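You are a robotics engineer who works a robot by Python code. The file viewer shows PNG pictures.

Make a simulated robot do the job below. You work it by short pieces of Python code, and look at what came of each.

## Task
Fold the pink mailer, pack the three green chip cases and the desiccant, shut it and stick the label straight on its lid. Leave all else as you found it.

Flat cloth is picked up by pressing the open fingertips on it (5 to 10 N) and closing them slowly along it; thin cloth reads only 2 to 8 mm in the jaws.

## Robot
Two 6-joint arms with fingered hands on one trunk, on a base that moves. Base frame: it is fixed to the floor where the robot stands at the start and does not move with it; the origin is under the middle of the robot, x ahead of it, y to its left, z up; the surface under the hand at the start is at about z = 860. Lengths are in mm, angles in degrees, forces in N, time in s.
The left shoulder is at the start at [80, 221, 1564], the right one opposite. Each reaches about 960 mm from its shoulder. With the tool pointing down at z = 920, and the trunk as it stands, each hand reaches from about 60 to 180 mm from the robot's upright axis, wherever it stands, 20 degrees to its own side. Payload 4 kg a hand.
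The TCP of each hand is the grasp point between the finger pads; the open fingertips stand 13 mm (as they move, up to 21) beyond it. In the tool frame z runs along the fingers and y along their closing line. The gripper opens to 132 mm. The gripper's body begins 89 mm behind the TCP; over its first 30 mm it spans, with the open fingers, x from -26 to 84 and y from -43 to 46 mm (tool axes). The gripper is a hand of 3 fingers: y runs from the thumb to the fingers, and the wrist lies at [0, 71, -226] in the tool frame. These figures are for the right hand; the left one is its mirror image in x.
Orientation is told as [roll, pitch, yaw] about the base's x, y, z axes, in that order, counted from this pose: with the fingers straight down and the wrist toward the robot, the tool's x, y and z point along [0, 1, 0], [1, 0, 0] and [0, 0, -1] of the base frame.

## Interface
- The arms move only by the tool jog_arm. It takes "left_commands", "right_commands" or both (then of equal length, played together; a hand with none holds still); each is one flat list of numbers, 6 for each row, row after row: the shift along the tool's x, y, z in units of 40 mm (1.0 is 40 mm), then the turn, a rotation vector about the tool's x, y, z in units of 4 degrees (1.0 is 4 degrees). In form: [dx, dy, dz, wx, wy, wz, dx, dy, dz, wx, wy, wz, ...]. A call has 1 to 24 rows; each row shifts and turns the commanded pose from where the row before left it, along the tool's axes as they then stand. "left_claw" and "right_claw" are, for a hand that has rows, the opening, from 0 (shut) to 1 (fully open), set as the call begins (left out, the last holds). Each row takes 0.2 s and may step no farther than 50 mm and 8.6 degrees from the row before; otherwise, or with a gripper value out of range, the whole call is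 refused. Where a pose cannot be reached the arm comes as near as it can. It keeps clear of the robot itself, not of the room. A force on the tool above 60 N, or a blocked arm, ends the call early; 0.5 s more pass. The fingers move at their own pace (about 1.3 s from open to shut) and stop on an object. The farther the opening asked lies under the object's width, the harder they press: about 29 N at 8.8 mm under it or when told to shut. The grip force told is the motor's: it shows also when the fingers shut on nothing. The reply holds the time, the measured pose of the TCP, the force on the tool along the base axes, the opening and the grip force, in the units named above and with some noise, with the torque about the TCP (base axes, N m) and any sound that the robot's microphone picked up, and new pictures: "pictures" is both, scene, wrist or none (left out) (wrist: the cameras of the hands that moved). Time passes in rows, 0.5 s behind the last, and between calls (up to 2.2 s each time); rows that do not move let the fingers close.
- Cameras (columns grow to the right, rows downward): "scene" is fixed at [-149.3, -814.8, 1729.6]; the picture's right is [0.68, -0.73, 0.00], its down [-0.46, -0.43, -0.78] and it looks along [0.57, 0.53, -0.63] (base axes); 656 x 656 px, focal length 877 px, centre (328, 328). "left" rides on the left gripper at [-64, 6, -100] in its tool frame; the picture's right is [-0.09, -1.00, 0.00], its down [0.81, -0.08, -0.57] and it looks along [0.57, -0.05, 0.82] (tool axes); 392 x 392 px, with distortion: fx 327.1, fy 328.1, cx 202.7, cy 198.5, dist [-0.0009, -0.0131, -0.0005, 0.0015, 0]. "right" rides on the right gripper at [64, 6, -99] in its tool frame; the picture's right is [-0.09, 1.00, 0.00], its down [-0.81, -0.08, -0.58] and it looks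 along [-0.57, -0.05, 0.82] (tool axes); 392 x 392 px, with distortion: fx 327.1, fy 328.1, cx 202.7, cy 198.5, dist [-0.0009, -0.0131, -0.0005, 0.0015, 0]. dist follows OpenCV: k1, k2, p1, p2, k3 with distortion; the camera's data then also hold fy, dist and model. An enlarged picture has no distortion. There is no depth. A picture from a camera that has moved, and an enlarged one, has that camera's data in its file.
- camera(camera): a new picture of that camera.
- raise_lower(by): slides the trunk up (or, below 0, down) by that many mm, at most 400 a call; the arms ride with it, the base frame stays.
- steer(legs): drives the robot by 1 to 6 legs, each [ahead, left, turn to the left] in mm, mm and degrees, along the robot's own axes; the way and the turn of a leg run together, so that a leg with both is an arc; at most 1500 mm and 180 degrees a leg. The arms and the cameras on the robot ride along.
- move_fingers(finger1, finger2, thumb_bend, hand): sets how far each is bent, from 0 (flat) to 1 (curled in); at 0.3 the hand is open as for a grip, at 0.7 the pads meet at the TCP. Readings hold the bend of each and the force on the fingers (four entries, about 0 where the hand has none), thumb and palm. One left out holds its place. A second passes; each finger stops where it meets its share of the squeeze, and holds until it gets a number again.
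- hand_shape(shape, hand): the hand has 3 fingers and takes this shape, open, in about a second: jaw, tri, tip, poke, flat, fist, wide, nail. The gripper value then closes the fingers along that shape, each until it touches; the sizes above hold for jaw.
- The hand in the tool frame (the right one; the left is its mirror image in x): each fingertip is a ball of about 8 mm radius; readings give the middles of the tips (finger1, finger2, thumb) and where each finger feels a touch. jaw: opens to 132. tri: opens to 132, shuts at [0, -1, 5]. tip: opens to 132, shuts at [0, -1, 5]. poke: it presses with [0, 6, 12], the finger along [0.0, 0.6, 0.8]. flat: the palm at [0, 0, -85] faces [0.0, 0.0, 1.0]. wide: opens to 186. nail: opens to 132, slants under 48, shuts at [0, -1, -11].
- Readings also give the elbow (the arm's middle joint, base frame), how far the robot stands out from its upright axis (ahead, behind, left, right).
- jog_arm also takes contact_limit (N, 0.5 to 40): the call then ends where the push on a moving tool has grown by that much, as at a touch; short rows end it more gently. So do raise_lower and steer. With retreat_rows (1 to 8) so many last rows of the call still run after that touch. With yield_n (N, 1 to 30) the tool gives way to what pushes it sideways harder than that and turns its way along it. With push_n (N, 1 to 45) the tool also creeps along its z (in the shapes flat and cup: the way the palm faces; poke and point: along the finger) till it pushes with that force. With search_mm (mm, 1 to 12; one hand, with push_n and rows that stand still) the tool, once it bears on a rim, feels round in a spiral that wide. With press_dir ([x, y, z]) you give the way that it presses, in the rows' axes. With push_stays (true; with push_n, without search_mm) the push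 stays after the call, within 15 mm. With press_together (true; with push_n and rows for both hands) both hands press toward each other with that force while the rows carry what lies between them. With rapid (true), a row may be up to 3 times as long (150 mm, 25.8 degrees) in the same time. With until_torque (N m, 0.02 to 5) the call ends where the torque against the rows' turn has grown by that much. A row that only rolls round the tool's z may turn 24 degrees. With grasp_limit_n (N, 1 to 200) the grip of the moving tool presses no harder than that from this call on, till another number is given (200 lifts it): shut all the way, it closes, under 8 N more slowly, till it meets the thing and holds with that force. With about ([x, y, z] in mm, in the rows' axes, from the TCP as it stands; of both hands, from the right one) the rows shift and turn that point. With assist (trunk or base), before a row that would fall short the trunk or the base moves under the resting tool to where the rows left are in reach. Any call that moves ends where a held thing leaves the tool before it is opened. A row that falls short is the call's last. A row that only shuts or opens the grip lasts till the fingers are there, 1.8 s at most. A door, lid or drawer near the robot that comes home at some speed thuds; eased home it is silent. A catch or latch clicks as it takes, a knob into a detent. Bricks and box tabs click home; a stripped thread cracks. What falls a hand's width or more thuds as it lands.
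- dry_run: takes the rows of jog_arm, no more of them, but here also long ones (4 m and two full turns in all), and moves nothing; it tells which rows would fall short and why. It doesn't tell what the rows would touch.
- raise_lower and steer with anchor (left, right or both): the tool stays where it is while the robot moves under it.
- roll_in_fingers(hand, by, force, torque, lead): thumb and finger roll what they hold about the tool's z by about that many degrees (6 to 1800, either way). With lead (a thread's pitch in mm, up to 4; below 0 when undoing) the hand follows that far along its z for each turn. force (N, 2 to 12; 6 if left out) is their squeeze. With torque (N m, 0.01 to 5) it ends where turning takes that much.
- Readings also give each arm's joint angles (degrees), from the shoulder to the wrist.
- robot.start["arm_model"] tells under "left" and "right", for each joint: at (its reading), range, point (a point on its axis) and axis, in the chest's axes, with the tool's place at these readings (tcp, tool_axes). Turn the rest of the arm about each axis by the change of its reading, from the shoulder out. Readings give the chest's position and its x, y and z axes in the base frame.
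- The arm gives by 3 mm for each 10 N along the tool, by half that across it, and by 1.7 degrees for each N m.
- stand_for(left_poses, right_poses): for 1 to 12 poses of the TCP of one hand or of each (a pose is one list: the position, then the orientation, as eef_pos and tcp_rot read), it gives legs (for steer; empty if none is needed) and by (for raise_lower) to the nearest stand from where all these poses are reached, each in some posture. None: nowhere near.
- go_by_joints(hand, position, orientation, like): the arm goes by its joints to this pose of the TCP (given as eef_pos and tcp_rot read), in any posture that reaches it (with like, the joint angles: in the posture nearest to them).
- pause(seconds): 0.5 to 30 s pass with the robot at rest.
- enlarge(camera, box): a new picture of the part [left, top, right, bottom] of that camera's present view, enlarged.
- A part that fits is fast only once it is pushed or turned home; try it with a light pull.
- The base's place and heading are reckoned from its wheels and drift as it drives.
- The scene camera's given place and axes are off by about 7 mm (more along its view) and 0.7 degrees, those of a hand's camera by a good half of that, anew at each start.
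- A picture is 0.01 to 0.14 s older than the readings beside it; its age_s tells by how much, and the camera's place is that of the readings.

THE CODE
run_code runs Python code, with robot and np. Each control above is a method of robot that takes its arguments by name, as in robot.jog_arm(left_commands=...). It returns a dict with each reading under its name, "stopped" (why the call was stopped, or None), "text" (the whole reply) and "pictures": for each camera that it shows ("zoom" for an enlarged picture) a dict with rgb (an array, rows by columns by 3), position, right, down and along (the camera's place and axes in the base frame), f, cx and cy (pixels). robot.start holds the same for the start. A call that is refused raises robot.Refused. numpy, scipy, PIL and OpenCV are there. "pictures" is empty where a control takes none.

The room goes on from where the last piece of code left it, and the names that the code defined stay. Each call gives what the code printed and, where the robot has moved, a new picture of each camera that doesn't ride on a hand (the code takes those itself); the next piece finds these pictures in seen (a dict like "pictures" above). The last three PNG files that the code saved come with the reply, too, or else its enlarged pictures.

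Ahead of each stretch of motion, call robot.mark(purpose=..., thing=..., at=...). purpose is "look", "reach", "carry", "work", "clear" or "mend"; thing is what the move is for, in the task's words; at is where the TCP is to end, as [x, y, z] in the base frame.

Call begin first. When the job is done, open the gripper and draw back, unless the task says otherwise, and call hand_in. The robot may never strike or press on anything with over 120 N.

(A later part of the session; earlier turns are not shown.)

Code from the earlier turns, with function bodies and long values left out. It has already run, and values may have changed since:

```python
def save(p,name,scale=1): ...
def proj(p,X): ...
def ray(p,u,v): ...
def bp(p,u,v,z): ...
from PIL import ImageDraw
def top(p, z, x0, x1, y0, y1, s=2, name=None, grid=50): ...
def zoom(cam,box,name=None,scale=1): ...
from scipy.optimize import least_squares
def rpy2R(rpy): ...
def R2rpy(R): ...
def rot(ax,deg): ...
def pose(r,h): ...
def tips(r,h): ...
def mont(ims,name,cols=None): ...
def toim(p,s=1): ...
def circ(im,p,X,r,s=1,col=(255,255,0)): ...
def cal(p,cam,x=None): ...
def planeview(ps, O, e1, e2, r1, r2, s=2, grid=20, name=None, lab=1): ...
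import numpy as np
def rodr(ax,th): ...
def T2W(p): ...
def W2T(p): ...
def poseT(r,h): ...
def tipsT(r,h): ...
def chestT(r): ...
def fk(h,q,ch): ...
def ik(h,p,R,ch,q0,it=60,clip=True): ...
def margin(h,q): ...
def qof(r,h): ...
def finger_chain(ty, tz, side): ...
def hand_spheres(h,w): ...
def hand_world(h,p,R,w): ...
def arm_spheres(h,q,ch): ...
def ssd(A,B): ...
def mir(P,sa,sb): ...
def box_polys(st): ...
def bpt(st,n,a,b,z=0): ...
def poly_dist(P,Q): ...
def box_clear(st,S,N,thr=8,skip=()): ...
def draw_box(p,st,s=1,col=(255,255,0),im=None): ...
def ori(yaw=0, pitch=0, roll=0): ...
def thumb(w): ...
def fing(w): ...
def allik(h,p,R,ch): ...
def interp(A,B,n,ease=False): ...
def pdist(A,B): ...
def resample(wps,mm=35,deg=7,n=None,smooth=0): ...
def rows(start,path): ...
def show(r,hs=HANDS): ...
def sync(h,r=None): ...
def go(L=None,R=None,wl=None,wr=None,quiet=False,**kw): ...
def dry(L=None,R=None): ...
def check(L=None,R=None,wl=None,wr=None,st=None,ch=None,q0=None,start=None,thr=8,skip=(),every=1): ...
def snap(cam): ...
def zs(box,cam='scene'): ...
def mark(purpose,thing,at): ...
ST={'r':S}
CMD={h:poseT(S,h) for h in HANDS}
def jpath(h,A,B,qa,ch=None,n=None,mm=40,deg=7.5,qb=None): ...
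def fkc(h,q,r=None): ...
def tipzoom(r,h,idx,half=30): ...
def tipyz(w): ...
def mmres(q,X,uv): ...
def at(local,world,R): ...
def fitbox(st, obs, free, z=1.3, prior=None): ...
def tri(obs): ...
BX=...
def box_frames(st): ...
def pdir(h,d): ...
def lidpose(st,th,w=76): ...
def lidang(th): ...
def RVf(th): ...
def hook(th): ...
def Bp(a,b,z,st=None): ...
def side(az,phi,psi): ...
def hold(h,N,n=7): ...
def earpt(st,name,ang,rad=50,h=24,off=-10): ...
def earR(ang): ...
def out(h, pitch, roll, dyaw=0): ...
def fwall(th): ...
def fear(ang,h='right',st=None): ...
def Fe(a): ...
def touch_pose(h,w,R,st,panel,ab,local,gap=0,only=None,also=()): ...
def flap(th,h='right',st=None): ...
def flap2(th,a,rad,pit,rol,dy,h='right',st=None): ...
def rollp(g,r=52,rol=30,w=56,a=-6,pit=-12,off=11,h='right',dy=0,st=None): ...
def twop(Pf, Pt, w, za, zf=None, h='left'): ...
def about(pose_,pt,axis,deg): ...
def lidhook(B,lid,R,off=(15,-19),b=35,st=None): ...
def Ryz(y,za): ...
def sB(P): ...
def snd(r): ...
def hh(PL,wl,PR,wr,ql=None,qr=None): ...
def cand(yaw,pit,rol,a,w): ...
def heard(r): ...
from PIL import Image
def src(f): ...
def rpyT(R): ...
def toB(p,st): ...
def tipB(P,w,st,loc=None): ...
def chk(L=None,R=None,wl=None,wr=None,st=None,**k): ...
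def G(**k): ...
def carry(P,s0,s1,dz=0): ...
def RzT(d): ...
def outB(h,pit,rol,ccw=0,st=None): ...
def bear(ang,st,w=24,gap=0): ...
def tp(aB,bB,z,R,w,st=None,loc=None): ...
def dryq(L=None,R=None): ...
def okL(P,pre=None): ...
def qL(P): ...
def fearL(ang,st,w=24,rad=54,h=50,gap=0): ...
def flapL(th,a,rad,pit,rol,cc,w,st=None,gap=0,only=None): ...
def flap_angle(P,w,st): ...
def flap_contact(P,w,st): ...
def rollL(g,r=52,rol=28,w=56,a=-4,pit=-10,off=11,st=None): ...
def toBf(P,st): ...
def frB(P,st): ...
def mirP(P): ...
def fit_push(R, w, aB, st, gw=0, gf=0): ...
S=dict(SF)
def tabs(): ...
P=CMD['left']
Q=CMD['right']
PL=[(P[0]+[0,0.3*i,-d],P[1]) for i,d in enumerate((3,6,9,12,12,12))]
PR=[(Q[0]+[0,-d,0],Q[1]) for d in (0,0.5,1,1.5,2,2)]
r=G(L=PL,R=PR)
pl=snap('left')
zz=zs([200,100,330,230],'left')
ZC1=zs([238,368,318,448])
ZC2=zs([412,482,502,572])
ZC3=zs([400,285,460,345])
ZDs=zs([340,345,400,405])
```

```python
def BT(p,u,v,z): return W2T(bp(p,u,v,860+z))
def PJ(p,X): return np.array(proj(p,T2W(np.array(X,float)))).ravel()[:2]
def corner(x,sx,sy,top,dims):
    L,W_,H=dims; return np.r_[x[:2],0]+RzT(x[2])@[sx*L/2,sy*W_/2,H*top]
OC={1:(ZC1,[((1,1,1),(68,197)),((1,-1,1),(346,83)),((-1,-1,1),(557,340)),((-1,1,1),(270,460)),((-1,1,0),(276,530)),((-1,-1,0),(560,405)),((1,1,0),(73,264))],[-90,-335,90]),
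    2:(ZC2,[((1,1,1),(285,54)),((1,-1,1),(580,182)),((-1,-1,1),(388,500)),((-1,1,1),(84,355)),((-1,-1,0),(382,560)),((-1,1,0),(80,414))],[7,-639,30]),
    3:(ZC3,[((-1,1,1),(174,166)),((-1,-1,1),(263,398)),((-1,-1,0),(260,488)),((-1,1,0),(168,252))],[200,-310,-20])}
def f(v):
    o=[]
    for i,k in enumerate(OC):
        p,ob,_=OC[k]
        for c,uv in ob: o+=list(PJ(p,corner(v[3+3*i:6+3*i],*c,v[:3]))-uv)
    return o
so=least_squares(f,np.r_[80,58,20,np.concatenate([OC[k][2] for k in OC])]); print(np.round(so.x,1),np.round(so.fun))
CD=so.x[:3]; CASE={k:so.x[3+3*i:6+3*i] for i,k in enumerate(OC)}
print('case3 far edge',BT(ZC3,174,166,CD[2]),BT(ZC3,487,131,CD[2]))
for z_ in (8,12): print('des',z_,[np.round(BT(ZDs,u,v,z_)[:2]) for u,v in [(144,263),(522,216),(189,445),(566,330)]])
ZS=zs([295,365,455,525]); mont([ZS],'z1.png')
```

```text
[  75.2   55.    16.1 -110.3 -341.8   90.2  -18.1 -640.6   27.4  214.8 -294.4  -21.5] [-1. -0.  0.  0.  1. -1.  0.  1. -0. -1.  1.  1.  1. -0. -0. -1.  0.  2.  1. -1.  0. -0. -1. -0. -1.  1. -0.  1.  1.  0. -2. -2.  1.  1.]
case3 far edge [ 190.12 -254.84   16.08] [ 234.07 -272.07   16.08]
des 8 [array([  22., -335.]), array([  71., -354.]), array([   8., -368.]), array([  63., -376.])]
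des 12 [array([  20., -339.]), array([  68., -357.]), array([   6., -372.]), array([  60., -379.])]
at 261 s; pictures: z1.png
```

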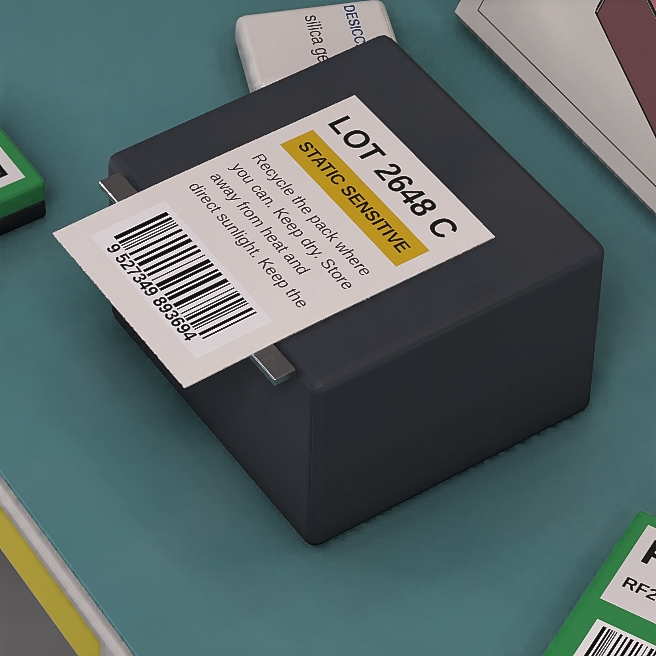

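```python
ob=[((-1,1,1),(105,160)),((1,1,1),(390,33)),((1,-1,1),(606,248)),((-1,-1,1),(311,395)),((-1,-1,0),(315,548)),((1,-1,0),(591,406))]
so=least_squares(lambda v:np.concatenate([PJ(ZS,corner(v[3:],*c,v[:3]))-uv for c,uv in ob]),[100,120,70,-40,-460,0]); print(np.round(so.x,1),np.round(so.fun)); STAND=so.x
for z_ in (STAND[2],STAND[2]+2):
    LC=[BT(ZS,u,v,z_) for u,v in [(53,234),(356,95),(495,235),(187,388)]]
    print(np.round(LC,1),[round(np.linalg.norm(LC[i]-LC[(i+1)%4]),1) for i in range(4)])
print([np.round(corner(STAND[3:],*c,STAND[:3])) for c,_ in ob])
```

```text
[ 109.5  117.8   71.1  -31.2 -488.1    1.4] [ 1. -0. -2.  1.  1.  1.  3. -2. -5.  1.  1. -1.]
[[-118.1 -450.5   71.1]
 [  -2.9 -446.9   71.1]
 [  -1.1 -522.6   71.1]
 [-115.7 -527.1   71.1]] [np.float64(115.2), np.float64(75.7), np.float64(114.7), np.float64(76.6)]
[[-119.  -452.2   73.1]
 [  -4.1 -448.7   73.1]
 [  -2.3 -524.2   73.1]
 [-116.6 -528.6   73.1]] [np.float64(114.9), np.float64(75.5), np.float64(114.4), np.float64(76.4)]
[array([ -87., -431.,   71.]), array([  22., -428.,   71.]), array([  25., -546.,   71.]), array([ -84., -548.,   71.]), array([ -84., -548.,    0.]), array([  25., -546.,    0.])]
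at 261 s; pictures: none, as the robot has not moved
```

```python
ch_=chestT(ST['r'])
def gR(yaw,pit=0,rol=0): return RzT(yaw+90)@out('right',pit,rol,0)
def qR(P,ch=None,ref=None):
    s_=allik('right',*P,ch or ch_)
    ref=qof(ST['r'],'right') if ref is None else ref
    return min(s_,key=lambda q:np.abs(q-ref).sum()) if s_ else None
DES=np.array([39,-363,-21.])
for nm,xy,yaws in [('c1',CASE[1],[-90,-180,0]),('c2',CASE[2],[-62.6,-152.6]),('c3',CASE[3],[-111.5,-21.5]),('des',DES,[-111,-21,159,69])]:
    for yw in yaws:
        for pit in (0,-8):
            o=[]
            for dz in (0,-80,-160):
                c=(ch_[0]+[0,0,dz],ch_[1])
                q=qR((np.r_[xy[:2],15],gR(yw,pit)),c); o.append(None if q is None else np.round(q).astype(int).tolist())
            print(nm,yw,pit,*o)
```

```text
c1 -90 0 [11, -3, 85, 39, -92, 76] [11, -5, 100, 40, -102, 85] [11, -3, 112, 43, -112, 94]
c1 -90 -8 [13, -8, 90, 41, -86, 70] [13, -9, 105, 41, -96, 79] [13, -8, 117, 43, -106, 88]
c1 -180 0 None None None
c1 -180 -8 [-7, -15, 96, -15, -43, -169] None None
c1 0 0 None None None
c1 0 -8 None None None
c2 -62.6 0 None [37, 40, 37, 17, -113, 26] None
c2 -62.6 -8 None [40, 36, 43, 22, -114, 22] None
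c2 -152.6 0 [41, 23, 51, 41, -65, 96] [41, 19, 71, 38, -77, 106] [41, 19, 84, 37, -87, 115]
c2 -152.6 -8 [40, 17, 60, 40, -60, 94] [40, 14, 78, 36, -71, 104] [40, 14, 90, 34, -82, 112]
c3 -111.5 0 None None [1, 50, 31, 40, -71, 100]
c3 -111.5 -8 None None [0, 41, 48, 37, -70, 101]
c3 -21.5 0 None None None
c3 -21.5 -8 None None None
des -111 0 [10, 18, 59, 41, -73, 89] [10, 15, 77, 39, -85, 99] [10, 15, 89, 39, -95, 107]
des -111 -8 [10, 12, 66, 41, -68, 86] [10, 10, 83, 38, -79, 96] [10, 11, 95, 38, -90, 104]
des -21 0 None None None
des -21 -8 None None None
des 159 0 [-1, 9, 71, 160, 44, 31] [-1, 7, 87, 164, 57, 26] [-1, 8, 99, -15, -70, -158]
des 159 -8 [-5, 11, 67, 150, 48, 37] [-5, 9, 84, 155, 61, 28] [-5, 10, 97, 157, 73, 23]
des 69 0 [-5, 28, 43, -35, -91, -58] [-5, 23, 65, -37, -105, -68] None
des 69 -8 [-4, 40, 21, -33, -87, -59] [-4, 29, 55, -34, -107, -72] None
at 261 s; pictures: none, as the robot has not moved
```

```python
S.update(sL=88,iL=92)
P=CMD['left']; Q=CMD['right']; Pa=poseT(ST['r'],'left'); Qa=poseT(ST['r'],'right')
PARK=(np.array([-55.,135,195]),out('left',-30,8,0))
PL=[(P[0]+[0,0,-3],P[1]),(P[0]+[0,0,-3],P[1]),(P[0]+[0,0,8],P[1])]
a0=(P[0]+[0,1,26],P[1])
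PL+=[a0]+resample([a0,(np.array([-38.,75,130]),out('left',-12,10,0)),PARK],mm=26,deg=6,smooth=1)
VIEW=(Bp(-22,-45,112,S),gR(-88,-9,2))
b0=(Q[0]+[0,-4,9],Q[1])
PR=[Q,Q,(Q[0]+[0,-2,3],Q[1]),b0]+resample([b0,(Bp(-30,22,60,S),gR(-82,-10,4)),(Bp(-26,-8,98,S),gR(-85,-10,3)),VIEW],mm=26,deg=6,smooth=1)
check(L=PL,R=PR,wl=30,wr=[116,106,96]+[96]*20,st=S,thr=9,skip=('base','eFL','eBL'))
print(dryq(L=PL,R=PR))
```

```text
0 | l [-34  62  62] q[ 10   4  82  50 -91  77] l{oL: (thtip, -9.2), sL: (th, -7.6), iL: (th, -10.2)} | r [-69 -44  18] q[-30   7  72  45 -61  90] tab-3 r{oL: (th, 6.1), sL: (th, 8.1), iL: (th, 0.1)} 
 1 | l [-34  62  62] q[ 10   4  82  50 -91  77] l{oL: (thtip, -9.2), sL: (th, -7.6), iL: (th, -10.2)} | r [-69 -44  18] q[-30   7  72  45 -61  90] tab-2 r{sL: (th, 8.3), iL: (th, 3.6)} 
 2 | l [-34  62  73] q[ 10   3  85  50 -92  78] l{oL: (thtip, -9.2), sL: (th, -7.9), iL: (th, -6.6)} | r [-69 -46  21] q[-29   7  73  45 -62  90] tab1 r{iL: (th, 8.1)} 
 3 | l [-34  63  91] q[ 11   3  88  50 -95  81] l{oL: (thtip, 6.0), sL: (thtip, 6.0), iL: (thtip, 7.1)} | r [-69 -48  27] q[-29   7  74  45 -63  91] tab7 
 4 | l [-36  69 112] q[ 12   1  94  51 -95  81] | r [-66 -58  50] q[-28   5  80  43 -66  95] 
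 5 | l [-39  77 132] q[ 13  -1  99  52 -96  80] | r [-64 -71  70] q[-27   4  85  41 -69  98] 
 6 | l [-43  91 148] q[ 16  -4 104  52 -96  77] | r [-62 -87  90] q[-25   3  90  39 -72 100] 
 7 | l [-47 106 163] q[ 19  -6 108  53 -96  74] wall11 | r [ -60 -107  103] q[-23   2  94  39 -75 102] 
 8 | l [-51 120 179] q[ 22  -8 112  54 -96  71] wall-1 | r [ -57 -130  112] q[-20   1  96  38 -77 103] 
 9 | l [-55 135 195] q[ 25 -10 115  56 -96  67] wall-13 | r [ -57 -130  112] q[-20   1  96  38 -77 103] 
ok
at 261 s; pictures: scene
```

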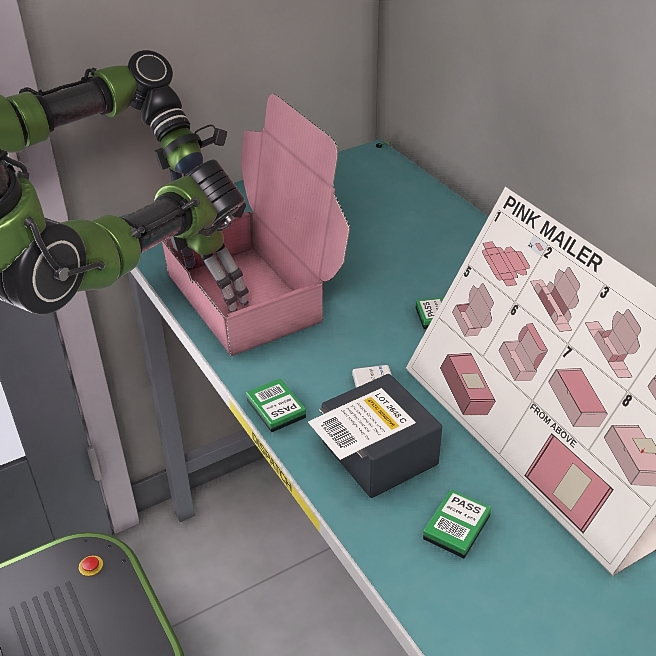

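```python
PARK=(np.array([-55.,108,200]),out('left',-30,0,0))
PL=[(P[0]+[0,0,-3],P[1]),(P[0]+[0,0,-3],P[1]),(P[0]+[0,0,8],P[1])]
PL+=[a0]+resample([a0,(np.array([-38.,72,130]),out('left',-12,8,0)),PARK],mm=26,deg=6,smooth=1)
check(L=PL[4:],R=PR[4:],wl=30,wr=96,st=S,thr=9,skip=('base','eFL','eBL'))
t=dryq(L=PL,R=PR); print(t)
if t=='ok':
    mark('clear','pink mailer (left wall seated)',VIEW[0])
    r=G(L=PL,R=PR,wr=96)
    pr=snap('right'); z1=zs([215,228,265,278]); z2=zs([170,250,220,300]); mont([z1,z2],'z1.png')
    mont([draw_box(pr,S,2),Image.fromarray(pr['rgb']).resize((784,784))],'w.png')
```

```text
0 | l [-37  69 115] q[ 11   0  95  50 -95  81] | r [-66 -58  50] q[-28   5  80  43 -66  95] 
 1 | l [-40  76 138] q[ 12  -3 102  49 -95  81] | r [-64 -71  70] q[-27   4  85  41 -69  98] 
 2 | l [-45  87 159] q[ 13  -6 109  48 -94  78] | r [-62 -87  90] q[-25   3  90  39 -72 100] 
 3 | l [-50  97 179] q[ 14  -9 115  47 -93  75] | r [ -60 -107  103] q[-23   2  94  39 -75 102] 
 4 | l [-55 108 200] q[ 16 -12 120  46 -91  72] | r [ -57 -130  112] q[-20   1  96  38 -77 103] 
ok
t 264.2 stopped: None {}
  left p [-56.  106.  199.9] rpy [-30.    0.2  89.8] dcmd [-1.  -2.  -0.1] [-0.2  0.  -0.2] F [0.6 0.1 0. ] M [ 0.02 -0.    0.  ] w 30.8 gf 0.0 ff [0.1, 0.0, 0.0, 0.0, 0.0, 0.1] q [ 16. -13. 121.  46. -91.  71.]
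  right p [ -59.  -132.7  113.8] rpy [  9.1   2.  -87.6] dcmd [-2.  -2.7  1.8] [ 0.  -0.1  0.4] F [-0.2  0.2  0.6] M [-0.    0.01  0.03] w 94.5 gf 0.1 ff [0.0, 0.1, 0.0, 0.0, 0.1, 0.0] q [-20.  -0.  99.  38. -78. 103.]
  extra {"left joints allow a turn about the tool's z of": [40.0, -80.0], "right joints allow a turn about the tool's z of": [50.0, -60.0]}
at 264 s; pictures: scene, z1.png, w.png
```

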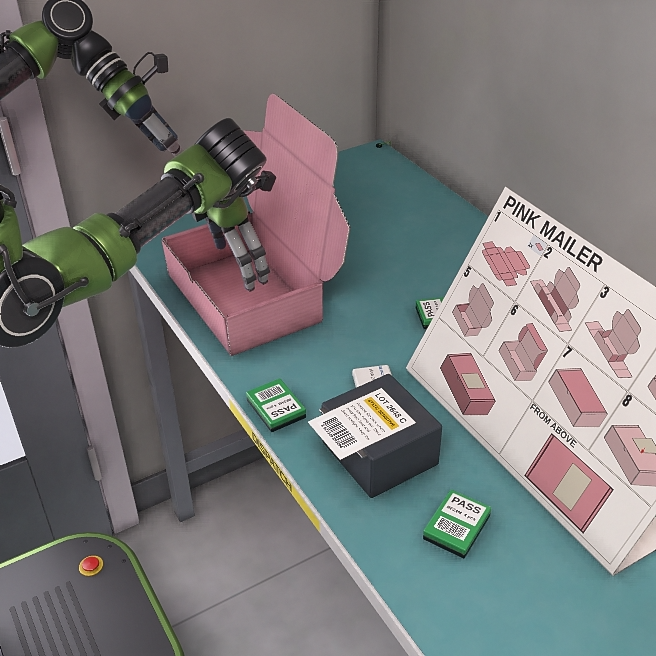

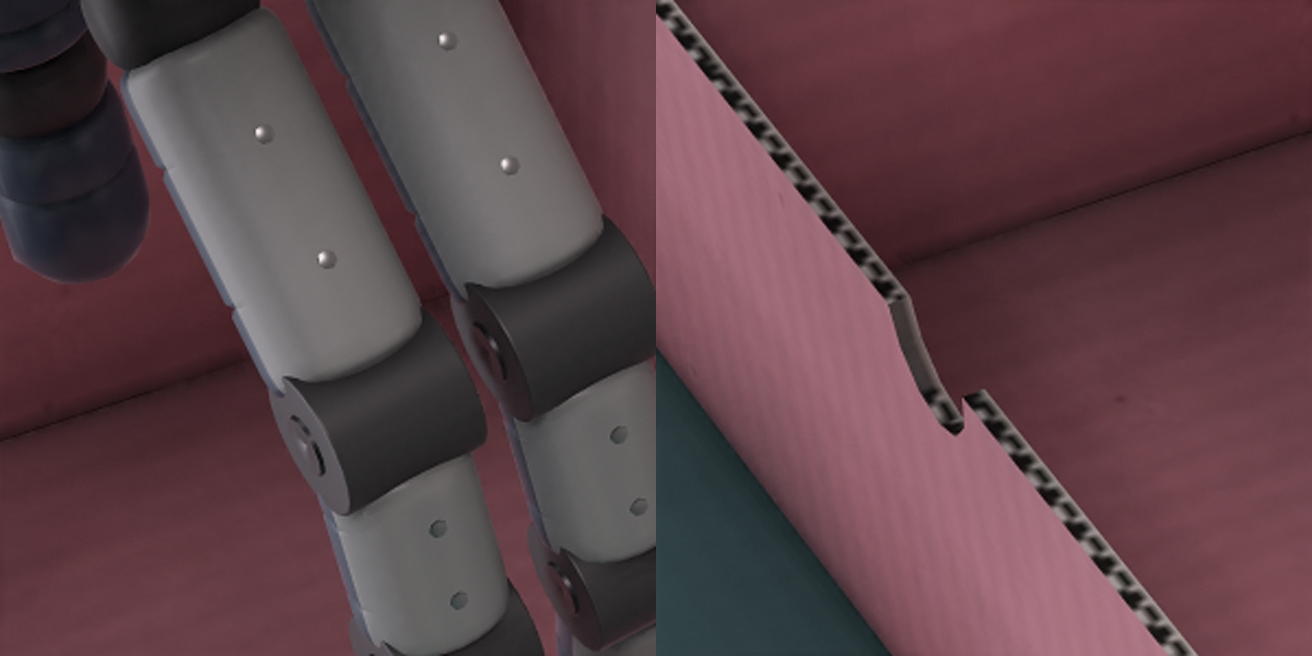

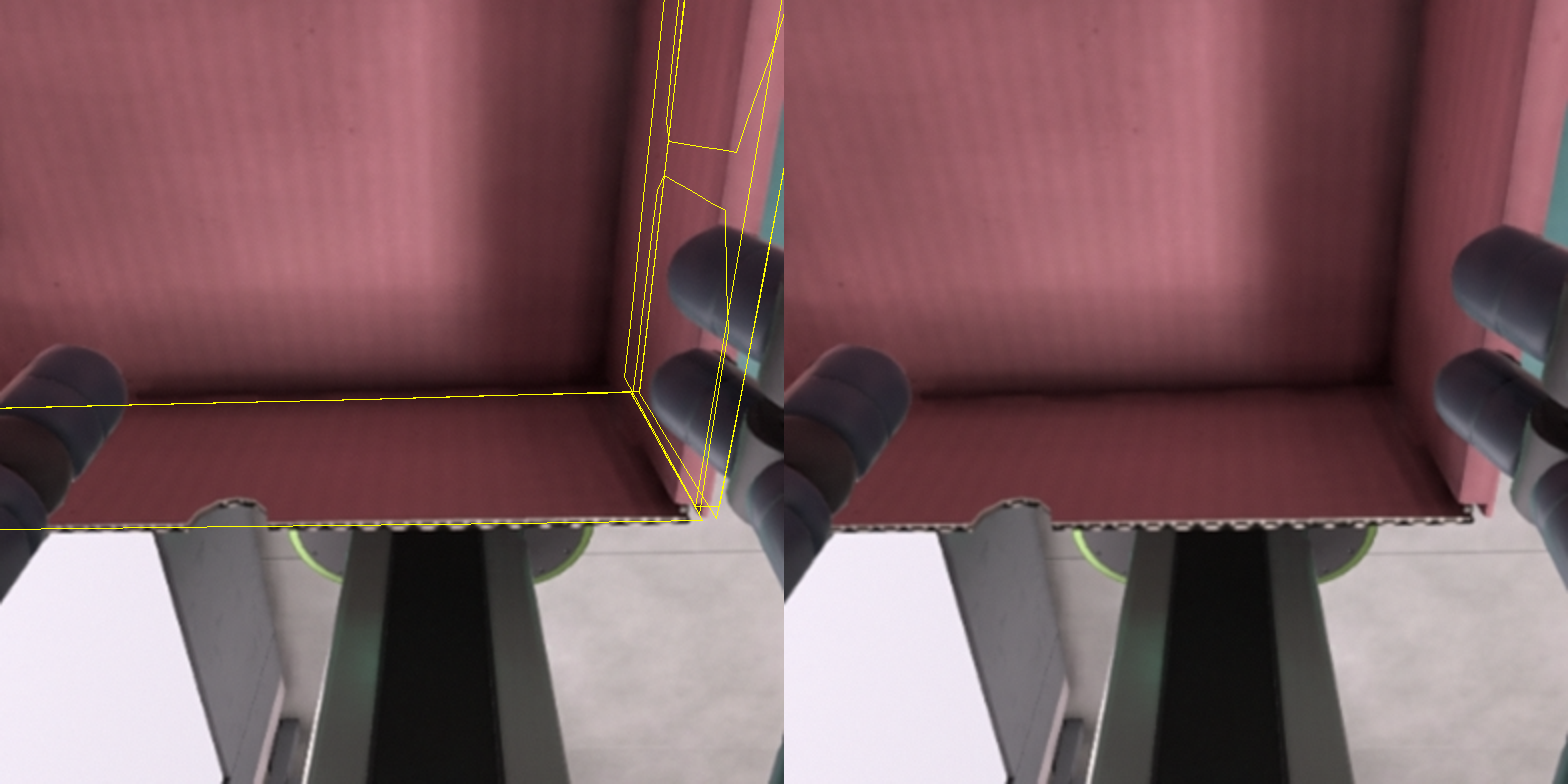

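```python
def enh(p,g=1.0,lo=1,hi=99):
    a=p['rgb'].astype(float); l,h=np.percentile(a[...,0],lo),np.percentile(a[...,0],hi)
    return Image.fromarray(np.clip((a-l*0.5)/(h-l*0.5)*255,0,255).astype(np.uint8)).resize((784,784),Image.LANCZOS)
za=zs([270,150,340,220],'right'); zb=zs([305,210,375,280],'right'); zc=zs([280,0,350,70],'right'); zd=zs([80,220,150,290],'right')
mont([enh(za),enh(zb)],'z1.png'); mont([enh(zc),enh(zd)],'z2.png')
```

```text
at 264 s; pictures: z1.png, z2.png
```

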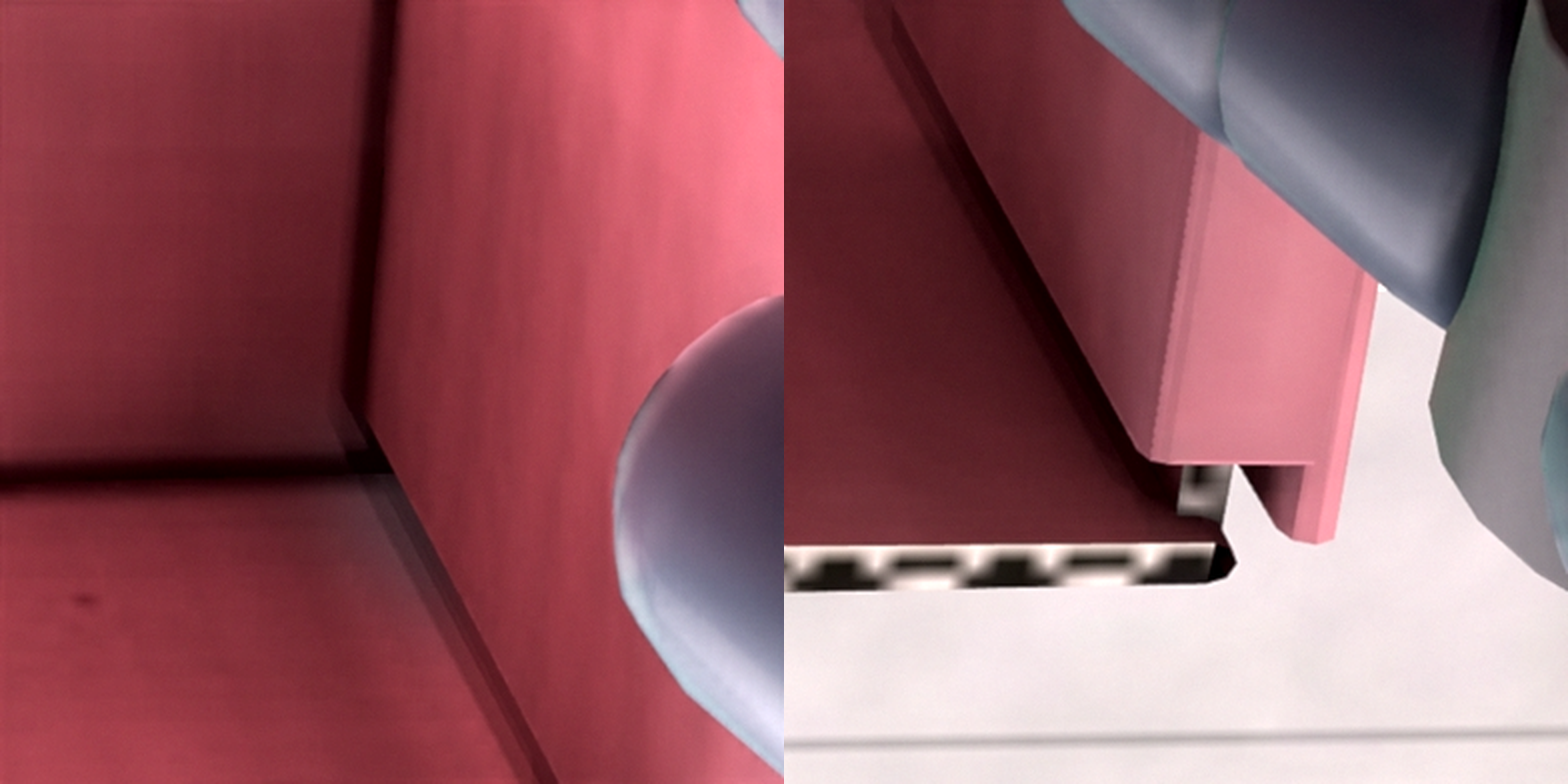

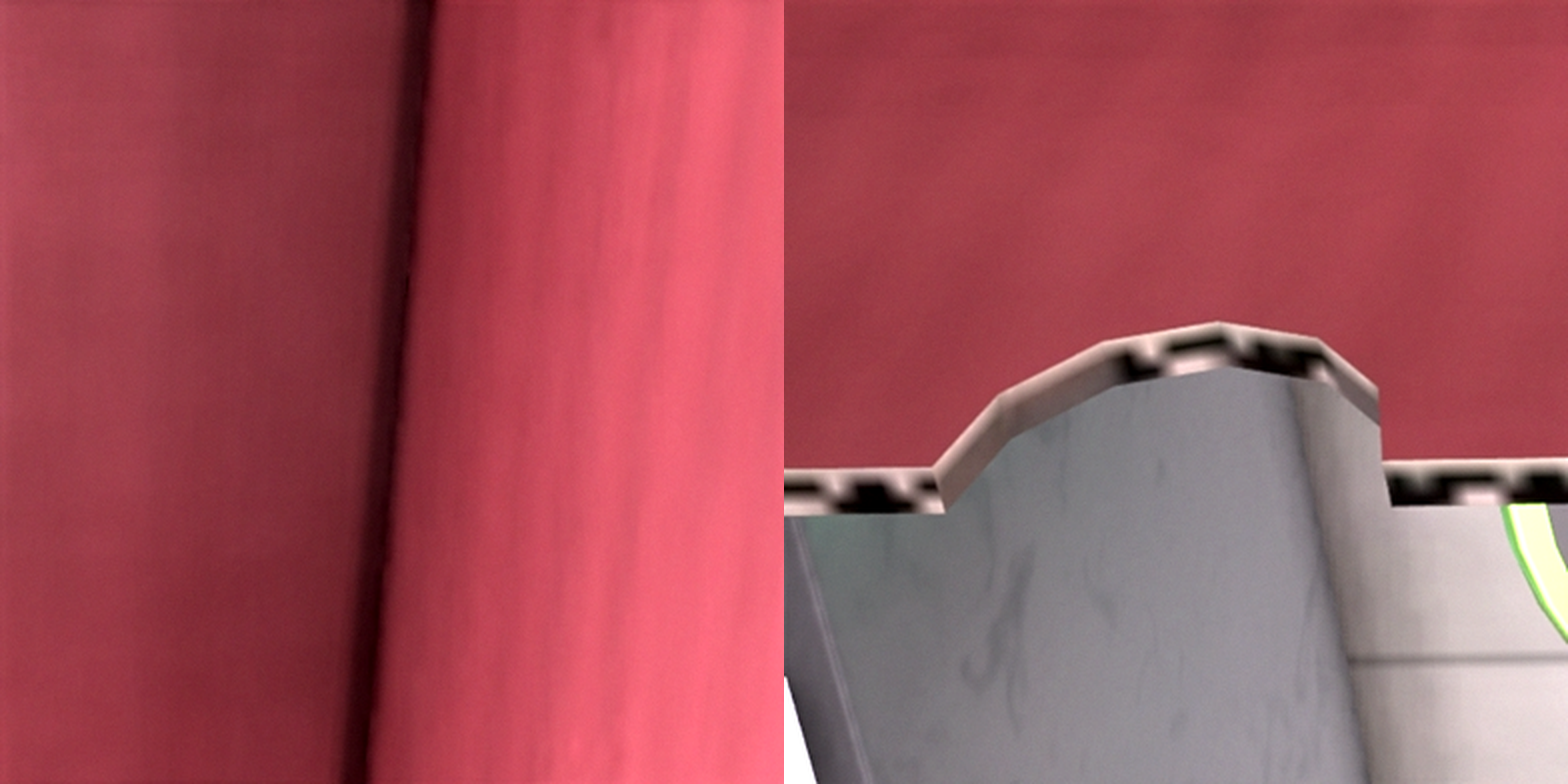

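```python
def Bz(p,u,v,z): return toB(BT(p,u/2,v/2,z),S)
for dz in (0,-2,2):
    print('dz',dz)
    print(' foot',[Bz(p,u,v,2.6+dz)[:2] for p,u,v in [(za,366,425),(za,398,5),(zc,370,780),(zc,434,5)]])
    print(' notch',[Bz(zd,u-784,v,74+dz)[:2] for u,v in [(934,467),(1383,461)]])
    print(' front wall end',Bz(zb,1214-784,543,74+dz)[:2],' ear top',[Bz(zb,u-784,v,71.3+dz)[:2] for u,v in [(1178,514),(1222,518)]])
    print(' inner face at top',Bz(zb,1137-784,447,74.5+dz)[:2],' outer wall end',[Bz(zb,u-784,v,75+dz)[:2] for u,v in [(1295,540),(1335,540)]])
    print(' front crease inner',[Bz(za,u,v,2.6+dz)[:2] for u,v in [(5,490),(380,476)]])
```

```text
dz 0
 foot [array([ -72.8, -110.7]), array([ -45.2, -110.3]), array([   5.2, -110.6]), array([  41.2, -110.3])]
 notch [array([-80.6,  17.3]), array([-80.6,  -5.1])]
 front wall end [ -80.7 -116.4]  ear top [array([ -81. , -115.7]), array([ -81.3, -117.7])]
 inner face at top [ -74.8 -112. ]  outer wall end [array([ -79.8, -119.6]), array([ -79.9, -121.4])]
 front crease inner [array([-76.7, -88.3]), array([ -76.4, -111.8])]
dz -2
 foot [array([ -73.7, -111.2]), array([ -45.9, -110.8]), array([   5. , -111.1]), array([  41.3, -110.8])]
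 notch [array([-82.1,  18.4]), array([-82.1,  -4.4])]
 front wall end [ -82.2 -117.2]  ear top [array([ -82.5, -116.5]), array([ -82.8, -118.6])]
 inner face at top [ -76.3 -112.8]  outer wall end [array([ -81.3, -120.5]), array([ -81.4, -122.3])]
 front crease inner [array([-77.6, -88.6]), array([ -77.3, -112.3])]
dz 2
 foot [array([ -71.9, -110.1]), array([ -44.5, -109.8]), array([   5.4, -110.1]), array([  41.1, -109.8])]
 notch [array([-79.1,  16.3]), array([-79.1,  -5.8])]
 front wall end [ -79.2 -115.5]  ear top [array([ -79.5, -114.8]), array([ -79.8, -116.9])]
 inner face at top [ -73.4 -111.2]  outer wall end [array([ -78.3, -118.7]), array([ -78.4, -120.4])]
 front crease inner [array([-75.7, -88. ]), array([ -75.4, -111.3])]
at 264 s; pictures: none, as the robot has not moved
```

```python
def obs_clear(h,P,w,q=None,ch=None):
    A,N=hand_world(h,*P,w); N=list(N)
    if q is not None:
        try:
            A2,N2=arm_spheres(h,q,ch or ch_); A=np.vstack([A,A2]); N+=list(N2)
        except Exception as e: pass
    o={}
    def boxd(c,yaw,dims,z0=0):
        Q=(A[:,:3]-[c[0],c[1],z0+dims[2]/2])@RzT(yaw)
        return np.linalg.norm(np.clip(np.abs(Q)-np.array(dims)/2,0,None),axis=1)-A[:,3]
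    d=boxd(STAND[3:5],STAND[5],STAND[:3]); i=d.argmin(); o['stand']=(str(N[i]),round(d[i],1))
    d=boxd((-101,-488),1.5,(34,100,6),66); i=d.argmin(); o['label']=(str(N[i]),round(d[i],1))
    e=np.array([148,0,263.]); Lc=np.linalg.norm(e); e/=Lc; n=np.array([-e[2],0,e[0]])
    D=A[:,:3]-[95,-369,0]; u=D@e; v=D@n; bb=D[:,1]
    d=np.sqrt((np.clip(u-Lc,0,None)+np.clip(-u,0,None))**2+v**2+(np.clip(bb,0,None)+np.clip(-bb-420,0,None))**2)-A[:,3]-1.5
    i=d.argmin(); o['card']=(str(N[i]),round(d[i],1))
    return {k:v for k,v in o.items() if v[1]<25}
def chkR(PR,w,ch=None,st=None,thr=10,skip=('base',)):
    q=qof(ST['r'],'right')
    for i,P in enumerate(PR):
        w_=w[min(i,len(w)-1)] if hasattr(w,'__len__') else w
        q2,e=ik('right',*P,ch or ch_,q)[:2]; dq=np.abs(q2-q).max(); q=q2
        A,N=hand_world('right',*P,w_)
        try:
            A2,N2=arm_spheres('right',q,ch or ch_); A=np.vstack([A,A2]); N=np.r_[N,N2]
        except Exception as ex: pass
        print(i,np.round(P[0]).astype(int),np.round(q).astype(int),'dq%d'%dq,'ERR' if np.max(np.abs(e))>1 else '',obs_clear('right',P,w_,q,ch),box_clear(st or S,A,N,thr,skip),'tab%.0f'%np.min(A[:,2]-A[:,3]) if np.min(A[:,2]-A[:,3])<10 else '')
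sync('right')
G1=(np.array([CASE[1][0],CASE[1][1],15.5]),gR(CASE[1][2]-180,-4))
H1=(G1[0]+[0,0,36],G1[1])
PR=resample([CMD['right'],(np.array([-85.,-262,112]),gR(-89,-6,1)),(np.array([-106.,-332,88]),G1[1]),H1],mm=38,deg=6,smooth=1)
chkR(PR+[G1],96); print(dryq(R=PR+[G1]))
```

```text
0 [ -66 -167  113] [-15  -2  99  39 -81 100] dq4  {} {} 
1 [ -73 -202  113] [-10  -3 101  40 -85  97] dq4  {} {} 
2 [ -80 -236  112] [ -5  -5 103  41 -89  94] dq5  {} {} 
3 [ -87 -270  109] [  0  -6 103  41 -92  90] dq5  {} {} 
4 [ -97 -302   98] [  5  -6 102  41 -95  86] dq5  {} {} 
5 [-106 -332   85] [ 10  -7 101  40 -97  82] dq4  {} {} 
6 [-110 -342   52] [ 12  -7  95  40 -94  77] dq5  {'stand': ('f1', np.float64(20.4)), 'label': ('f1', np.float64(24.9))} {} 
7 [-110 -342   16] [ 12  -5  88  40 -89  73] dq7  {'stand': ('f1', np.float64(20.0)), 'label': ('f1', np.float64(24.4))} {} tab1
ok
at 264 s; pictures: scene
```

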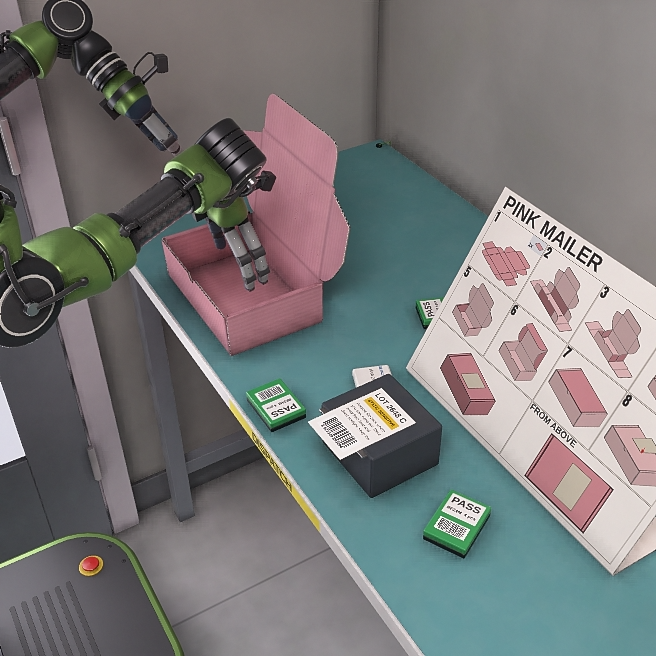

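```python
def draw_case(p,x,dims=None,s=2,z0=0,im=None,col=(255,255,0)):
    dims=CD if dims is None else dims
    im=im or Image.fromarray(p['rgb']).resize((p['rgb'].shape[1]*s,p['rgb'].shape[0]*s),Image.LANCZOS); d=ImageDraw.Draw(im)
    for t in (0,1):
        pts=[tuple(PJ(p,corner(np.array(x,float),sx,sy,t,dims)+[0,0,z0])*s) for sx,sy in [(1,1),(1,-1),(-1,-1),(-1,1),(1,1)]]
        d.line(pts,fill=col if t else (0,255,255))
    return im
mark('reach','green chip case 1',G1[0])
r=G(R=PR,wr=96)
pr=snap('right'); draw_case(pr,CASE[1]).save('w.png')
```

```text
t 266.0 stopped: None {}
  left p [-56.1 105.5 199.9] rpy [-30.    0.2  89.8] dcmd [-1.1 -2.5 -0.1] [-0.2  0.  -0.2] F [0.6 0.3 0.7] M [0.01 0.02 0.01] w 30.8 gf 0.0 ff [0.0, 0.0, 0.1, 0.0, 0.0, 0.0] q [ 16. -13. 121.  46. -91.  71.]
  right p [-109.3 -336.8   52.5] rpy [  3.9  -0.2 -90. ] dcmd [1. 5. 1.] [-0.2  0.1 -0.2] F [ 0.5 -0.1  0. ] M [-0.    0.04  0.01] w 94.5 gf 0.0 ff [0.1, 0.1, 0.0, 0.0, 0.0, 0.0] q [ 12.  -8.  97.  40. -94.  78.]
  extra {"right joints allow a turn about the tool's z of": [80.0, -40.0]}
at 266 s; pictures: scene, w.png
```

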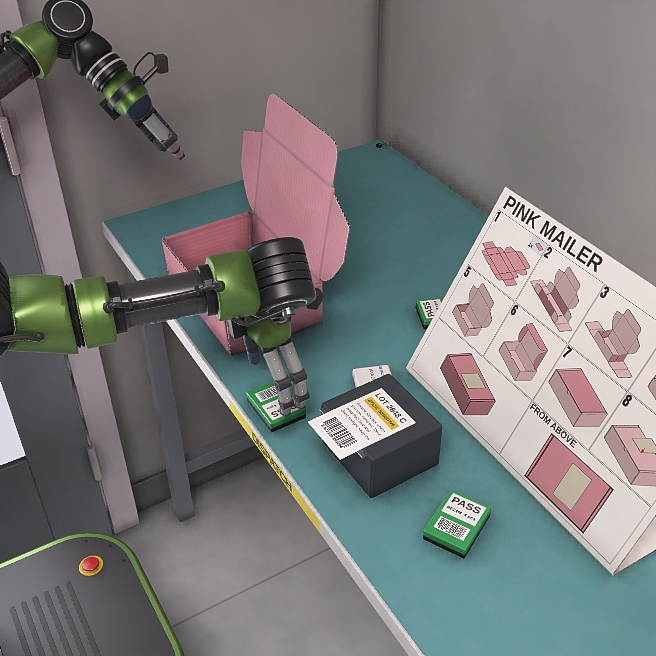

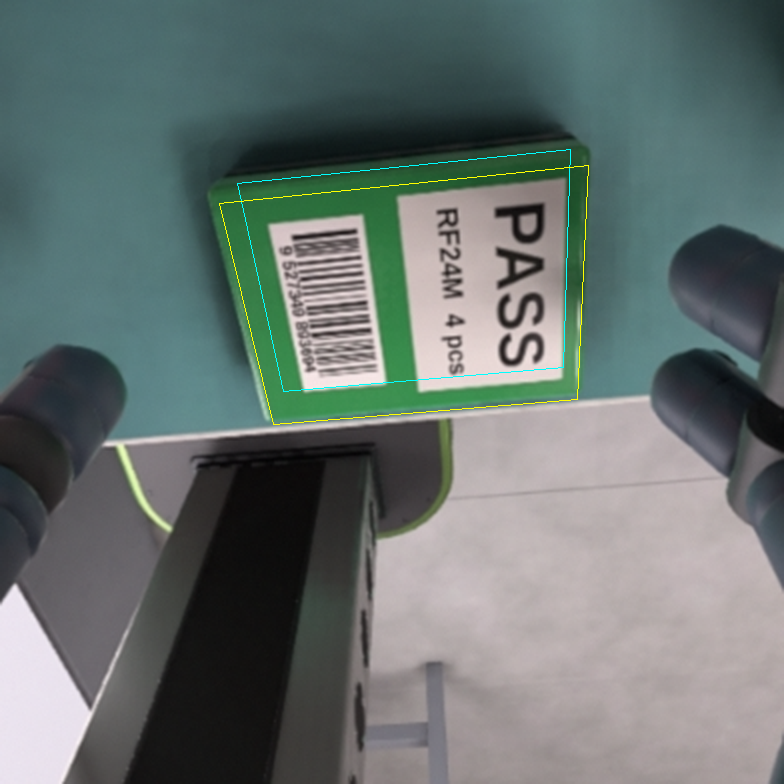

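```python
sync('right')
G1=(np.array([-108.5,-341,16.5]),G1[1])
r=G(R=interp(CMD['right'],G1,3,ease=True),quiet=True)
print(np.round(poseT(r,'right')[0],1),r['right_force'])
r=G(R=[G1]*4,wr=0,grasp_limit_n=12)
print(np.round(tipsT(r,'right'),1))
pr=snap('right'); draw_case(pr,CASE[1]).save('w.png')
```

```text
[-107.2 -343.9   15.4] [0.2, 0.5, 0.8]
t 269.2 stopped: None {}
  left p [-56.1 105.5 199.7] rpy [-30.    0.1  89.8] dcmd [-1.1 -2.5 -0.3] [-0.1  0.  -0.2] F [-0.1 -0.   0.3] M [0.02 0.02 0.  ] w 30.8 gf 0.0 ff [0.1, 0.0, 0.0, 0.0, 0.1, 0.0] q [ 16. -13. 121.  46. -91.  71.]
  right p [-107.1 -344.2   15.7] rpy [  3.9  -0.2 -90. ] dcmd [ 1.4 -3.2 -0.8] [-0.2  0.1 -0.2] F [ 0.  -1.9  2.3] M [-0.15  0.07 -0.01] w 70.9 gf 11.9 ff [6.0, 7.9, 0.0, 0.0, 10.9, 0.1] q [ 13.  -6.  89.  40. -90.  73.]
  extra {'left_mean force': [0.1, 0.02, 0.01], 'right_mean force': [-0.37, -0.58, 2.07], 'right_touch': [[10.5, 38.0, 5.4], [-12.8, 41.3, 9.2], [-0.5, -36.9, 3.8]], "right joints allow a turn about the tool's z of": [80.0, -60.0]}
[[ -94.6 -388.9   11.5]
 [-119.2 -388.     9.8]
 [-106.6 -299.8   11.8]]
at 269 s; pictures: scene, w.png
```

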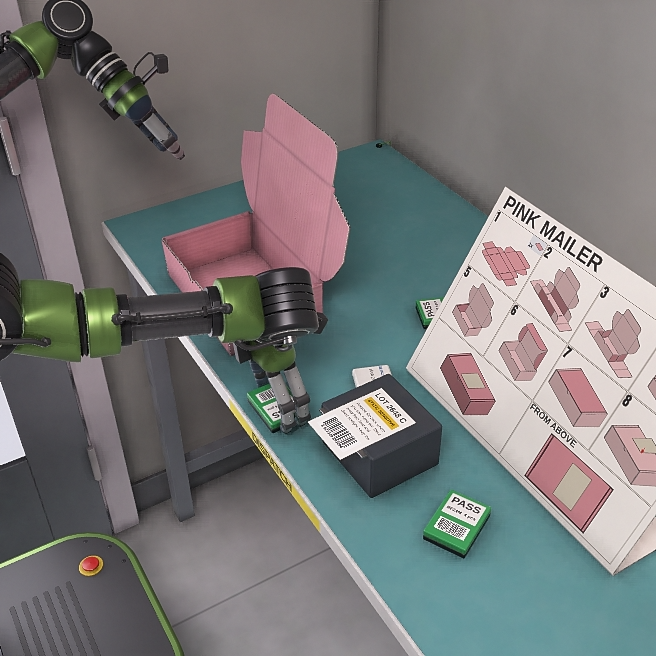

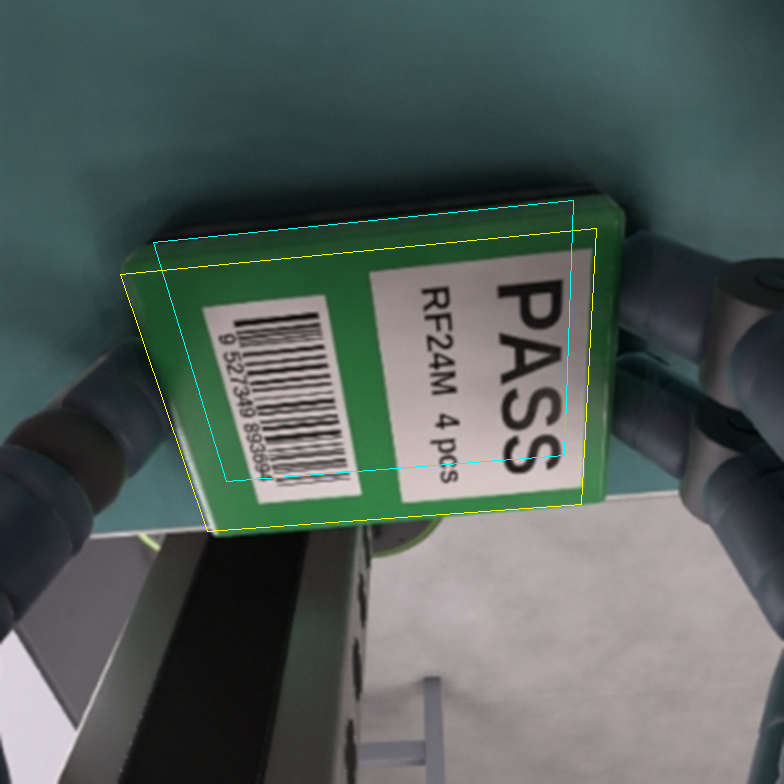

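```python
sync('right'); P=CMD['right']
S.update(a=-35,b=-83.5,yaw=0); BX.update({k:S[k] for k in ('a','b','yaw')})
Rp=gR(-90,-4)
PL1=(Bp(0,38,19,S),Rp); HV1=(Bp(0,36,72,S),Rp)
wp=[P,(P[0]+[0,2,40],P[1]),(np.array([-98.,-305,100]),Rp),(np.array([-70.,-200,112]),Rp),(np.array([-44.,-90,108]),Rp),(Bp(-1,32,92,S),Rp),HV1]
PR=resample(wp,mm=36,deg=6,smooth=1)
chkR(PR+[PL1],73); t=dryq(R=PR); print(t)
```

```text
0 [-107 -342   50] [ 12  -6  94  40 -94  77] dq5  {'stand': ('f1', np.float64(24.7))} {} 
1 [-102 -323   78] [  9  -6  99  40 -95  83] dq5  {} {} 
2 [ -96 -299  101] [  4  -6 102  40 -95  88] dq5  {} {} 
3 [ -87 -265  105] [ -1  -5 102  40 -92  93] dq5  {} {} 
4 [ -79 -232  108] [ -6  -3 101  39 -89  97] dq5  {} {} 
5 [ -70 -199  112] [-11  -1  99  38 -86 101] dq4  {} {} 
6 [ -62 -165  111] [-16   1  96  38 -83 105] dq4  {} {} 
7 [ -54 -131  109] [-20   4  93  37 -80 108] dq4  {} {} 
8 [-46 -97 108] [-24   7  89  36 -77 110] dq3  {} {} 
9 [-39 -65  98] [-27  11  83  35 -73 112] dq5  {} {} 
10 [-35 -48  72] [-29  13  76  36 -68 110] dq7  {} {} 
11 [-35 -46  19] [-29  15  63  38 -60 104] dq12  {} {'lid': ('cam', 9.9), 'sL': ('th', 8.9), 'iL': ('th', 7.6)} tab5
ok
at 269 s; pictures: scene
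```

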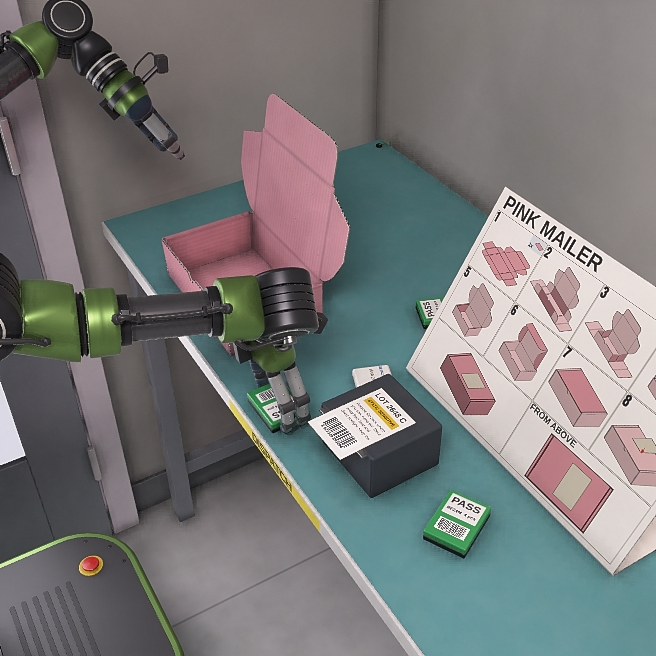

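```python
mark('carry','green chip case 1',PL1[0])
r=G(R=PR)
pr=snap('right'); mont([draw_box(pr,S,2),Image.fromarray(pr['rgb']).resize((784,784))],'w.png')
```

```text
t 272.0 stopped: None {}
  left p [-56.2 106.2 199.7] rpy [-30.    0.2  89.8] dcmd [-1.2 -1.8 -0.3] [-0.2  0.  -0.2] F [0.3 0.4 0.6] M [ 0.01  0.   -0.02] w 30.8 gf 0.1 ff [0.0, 0.0, 0.0, 0.0, 0.1, 0.0] q [ 16. -14. 122.  46. -91.  71.]
  right p [-37.2 -45.4  71.3] rpy [  3.9   0.1 -90. ] dcmd [-2.2  2.1 -0.7] [0.1 0.1 0. ] F [ 1.  -0.5 -0.3] M [ 0.02  0.01 -0.01] w 70.3 gf 12.0 ff [5.9, 6.2, 0.0, 0.0, 12.0, 0.0] q [-30.  11.  78.  35. -68. 111.]
  extra {'right_touch': [[11.3, 37.8, 5.4], [-12.2, 37.8, 4.9], [-0.1, -37.8, 4.5]], "right joints allow a turn about the tool's z of": [40.0, -300.0]}
at 272 s; pictures: scene, w.png
```

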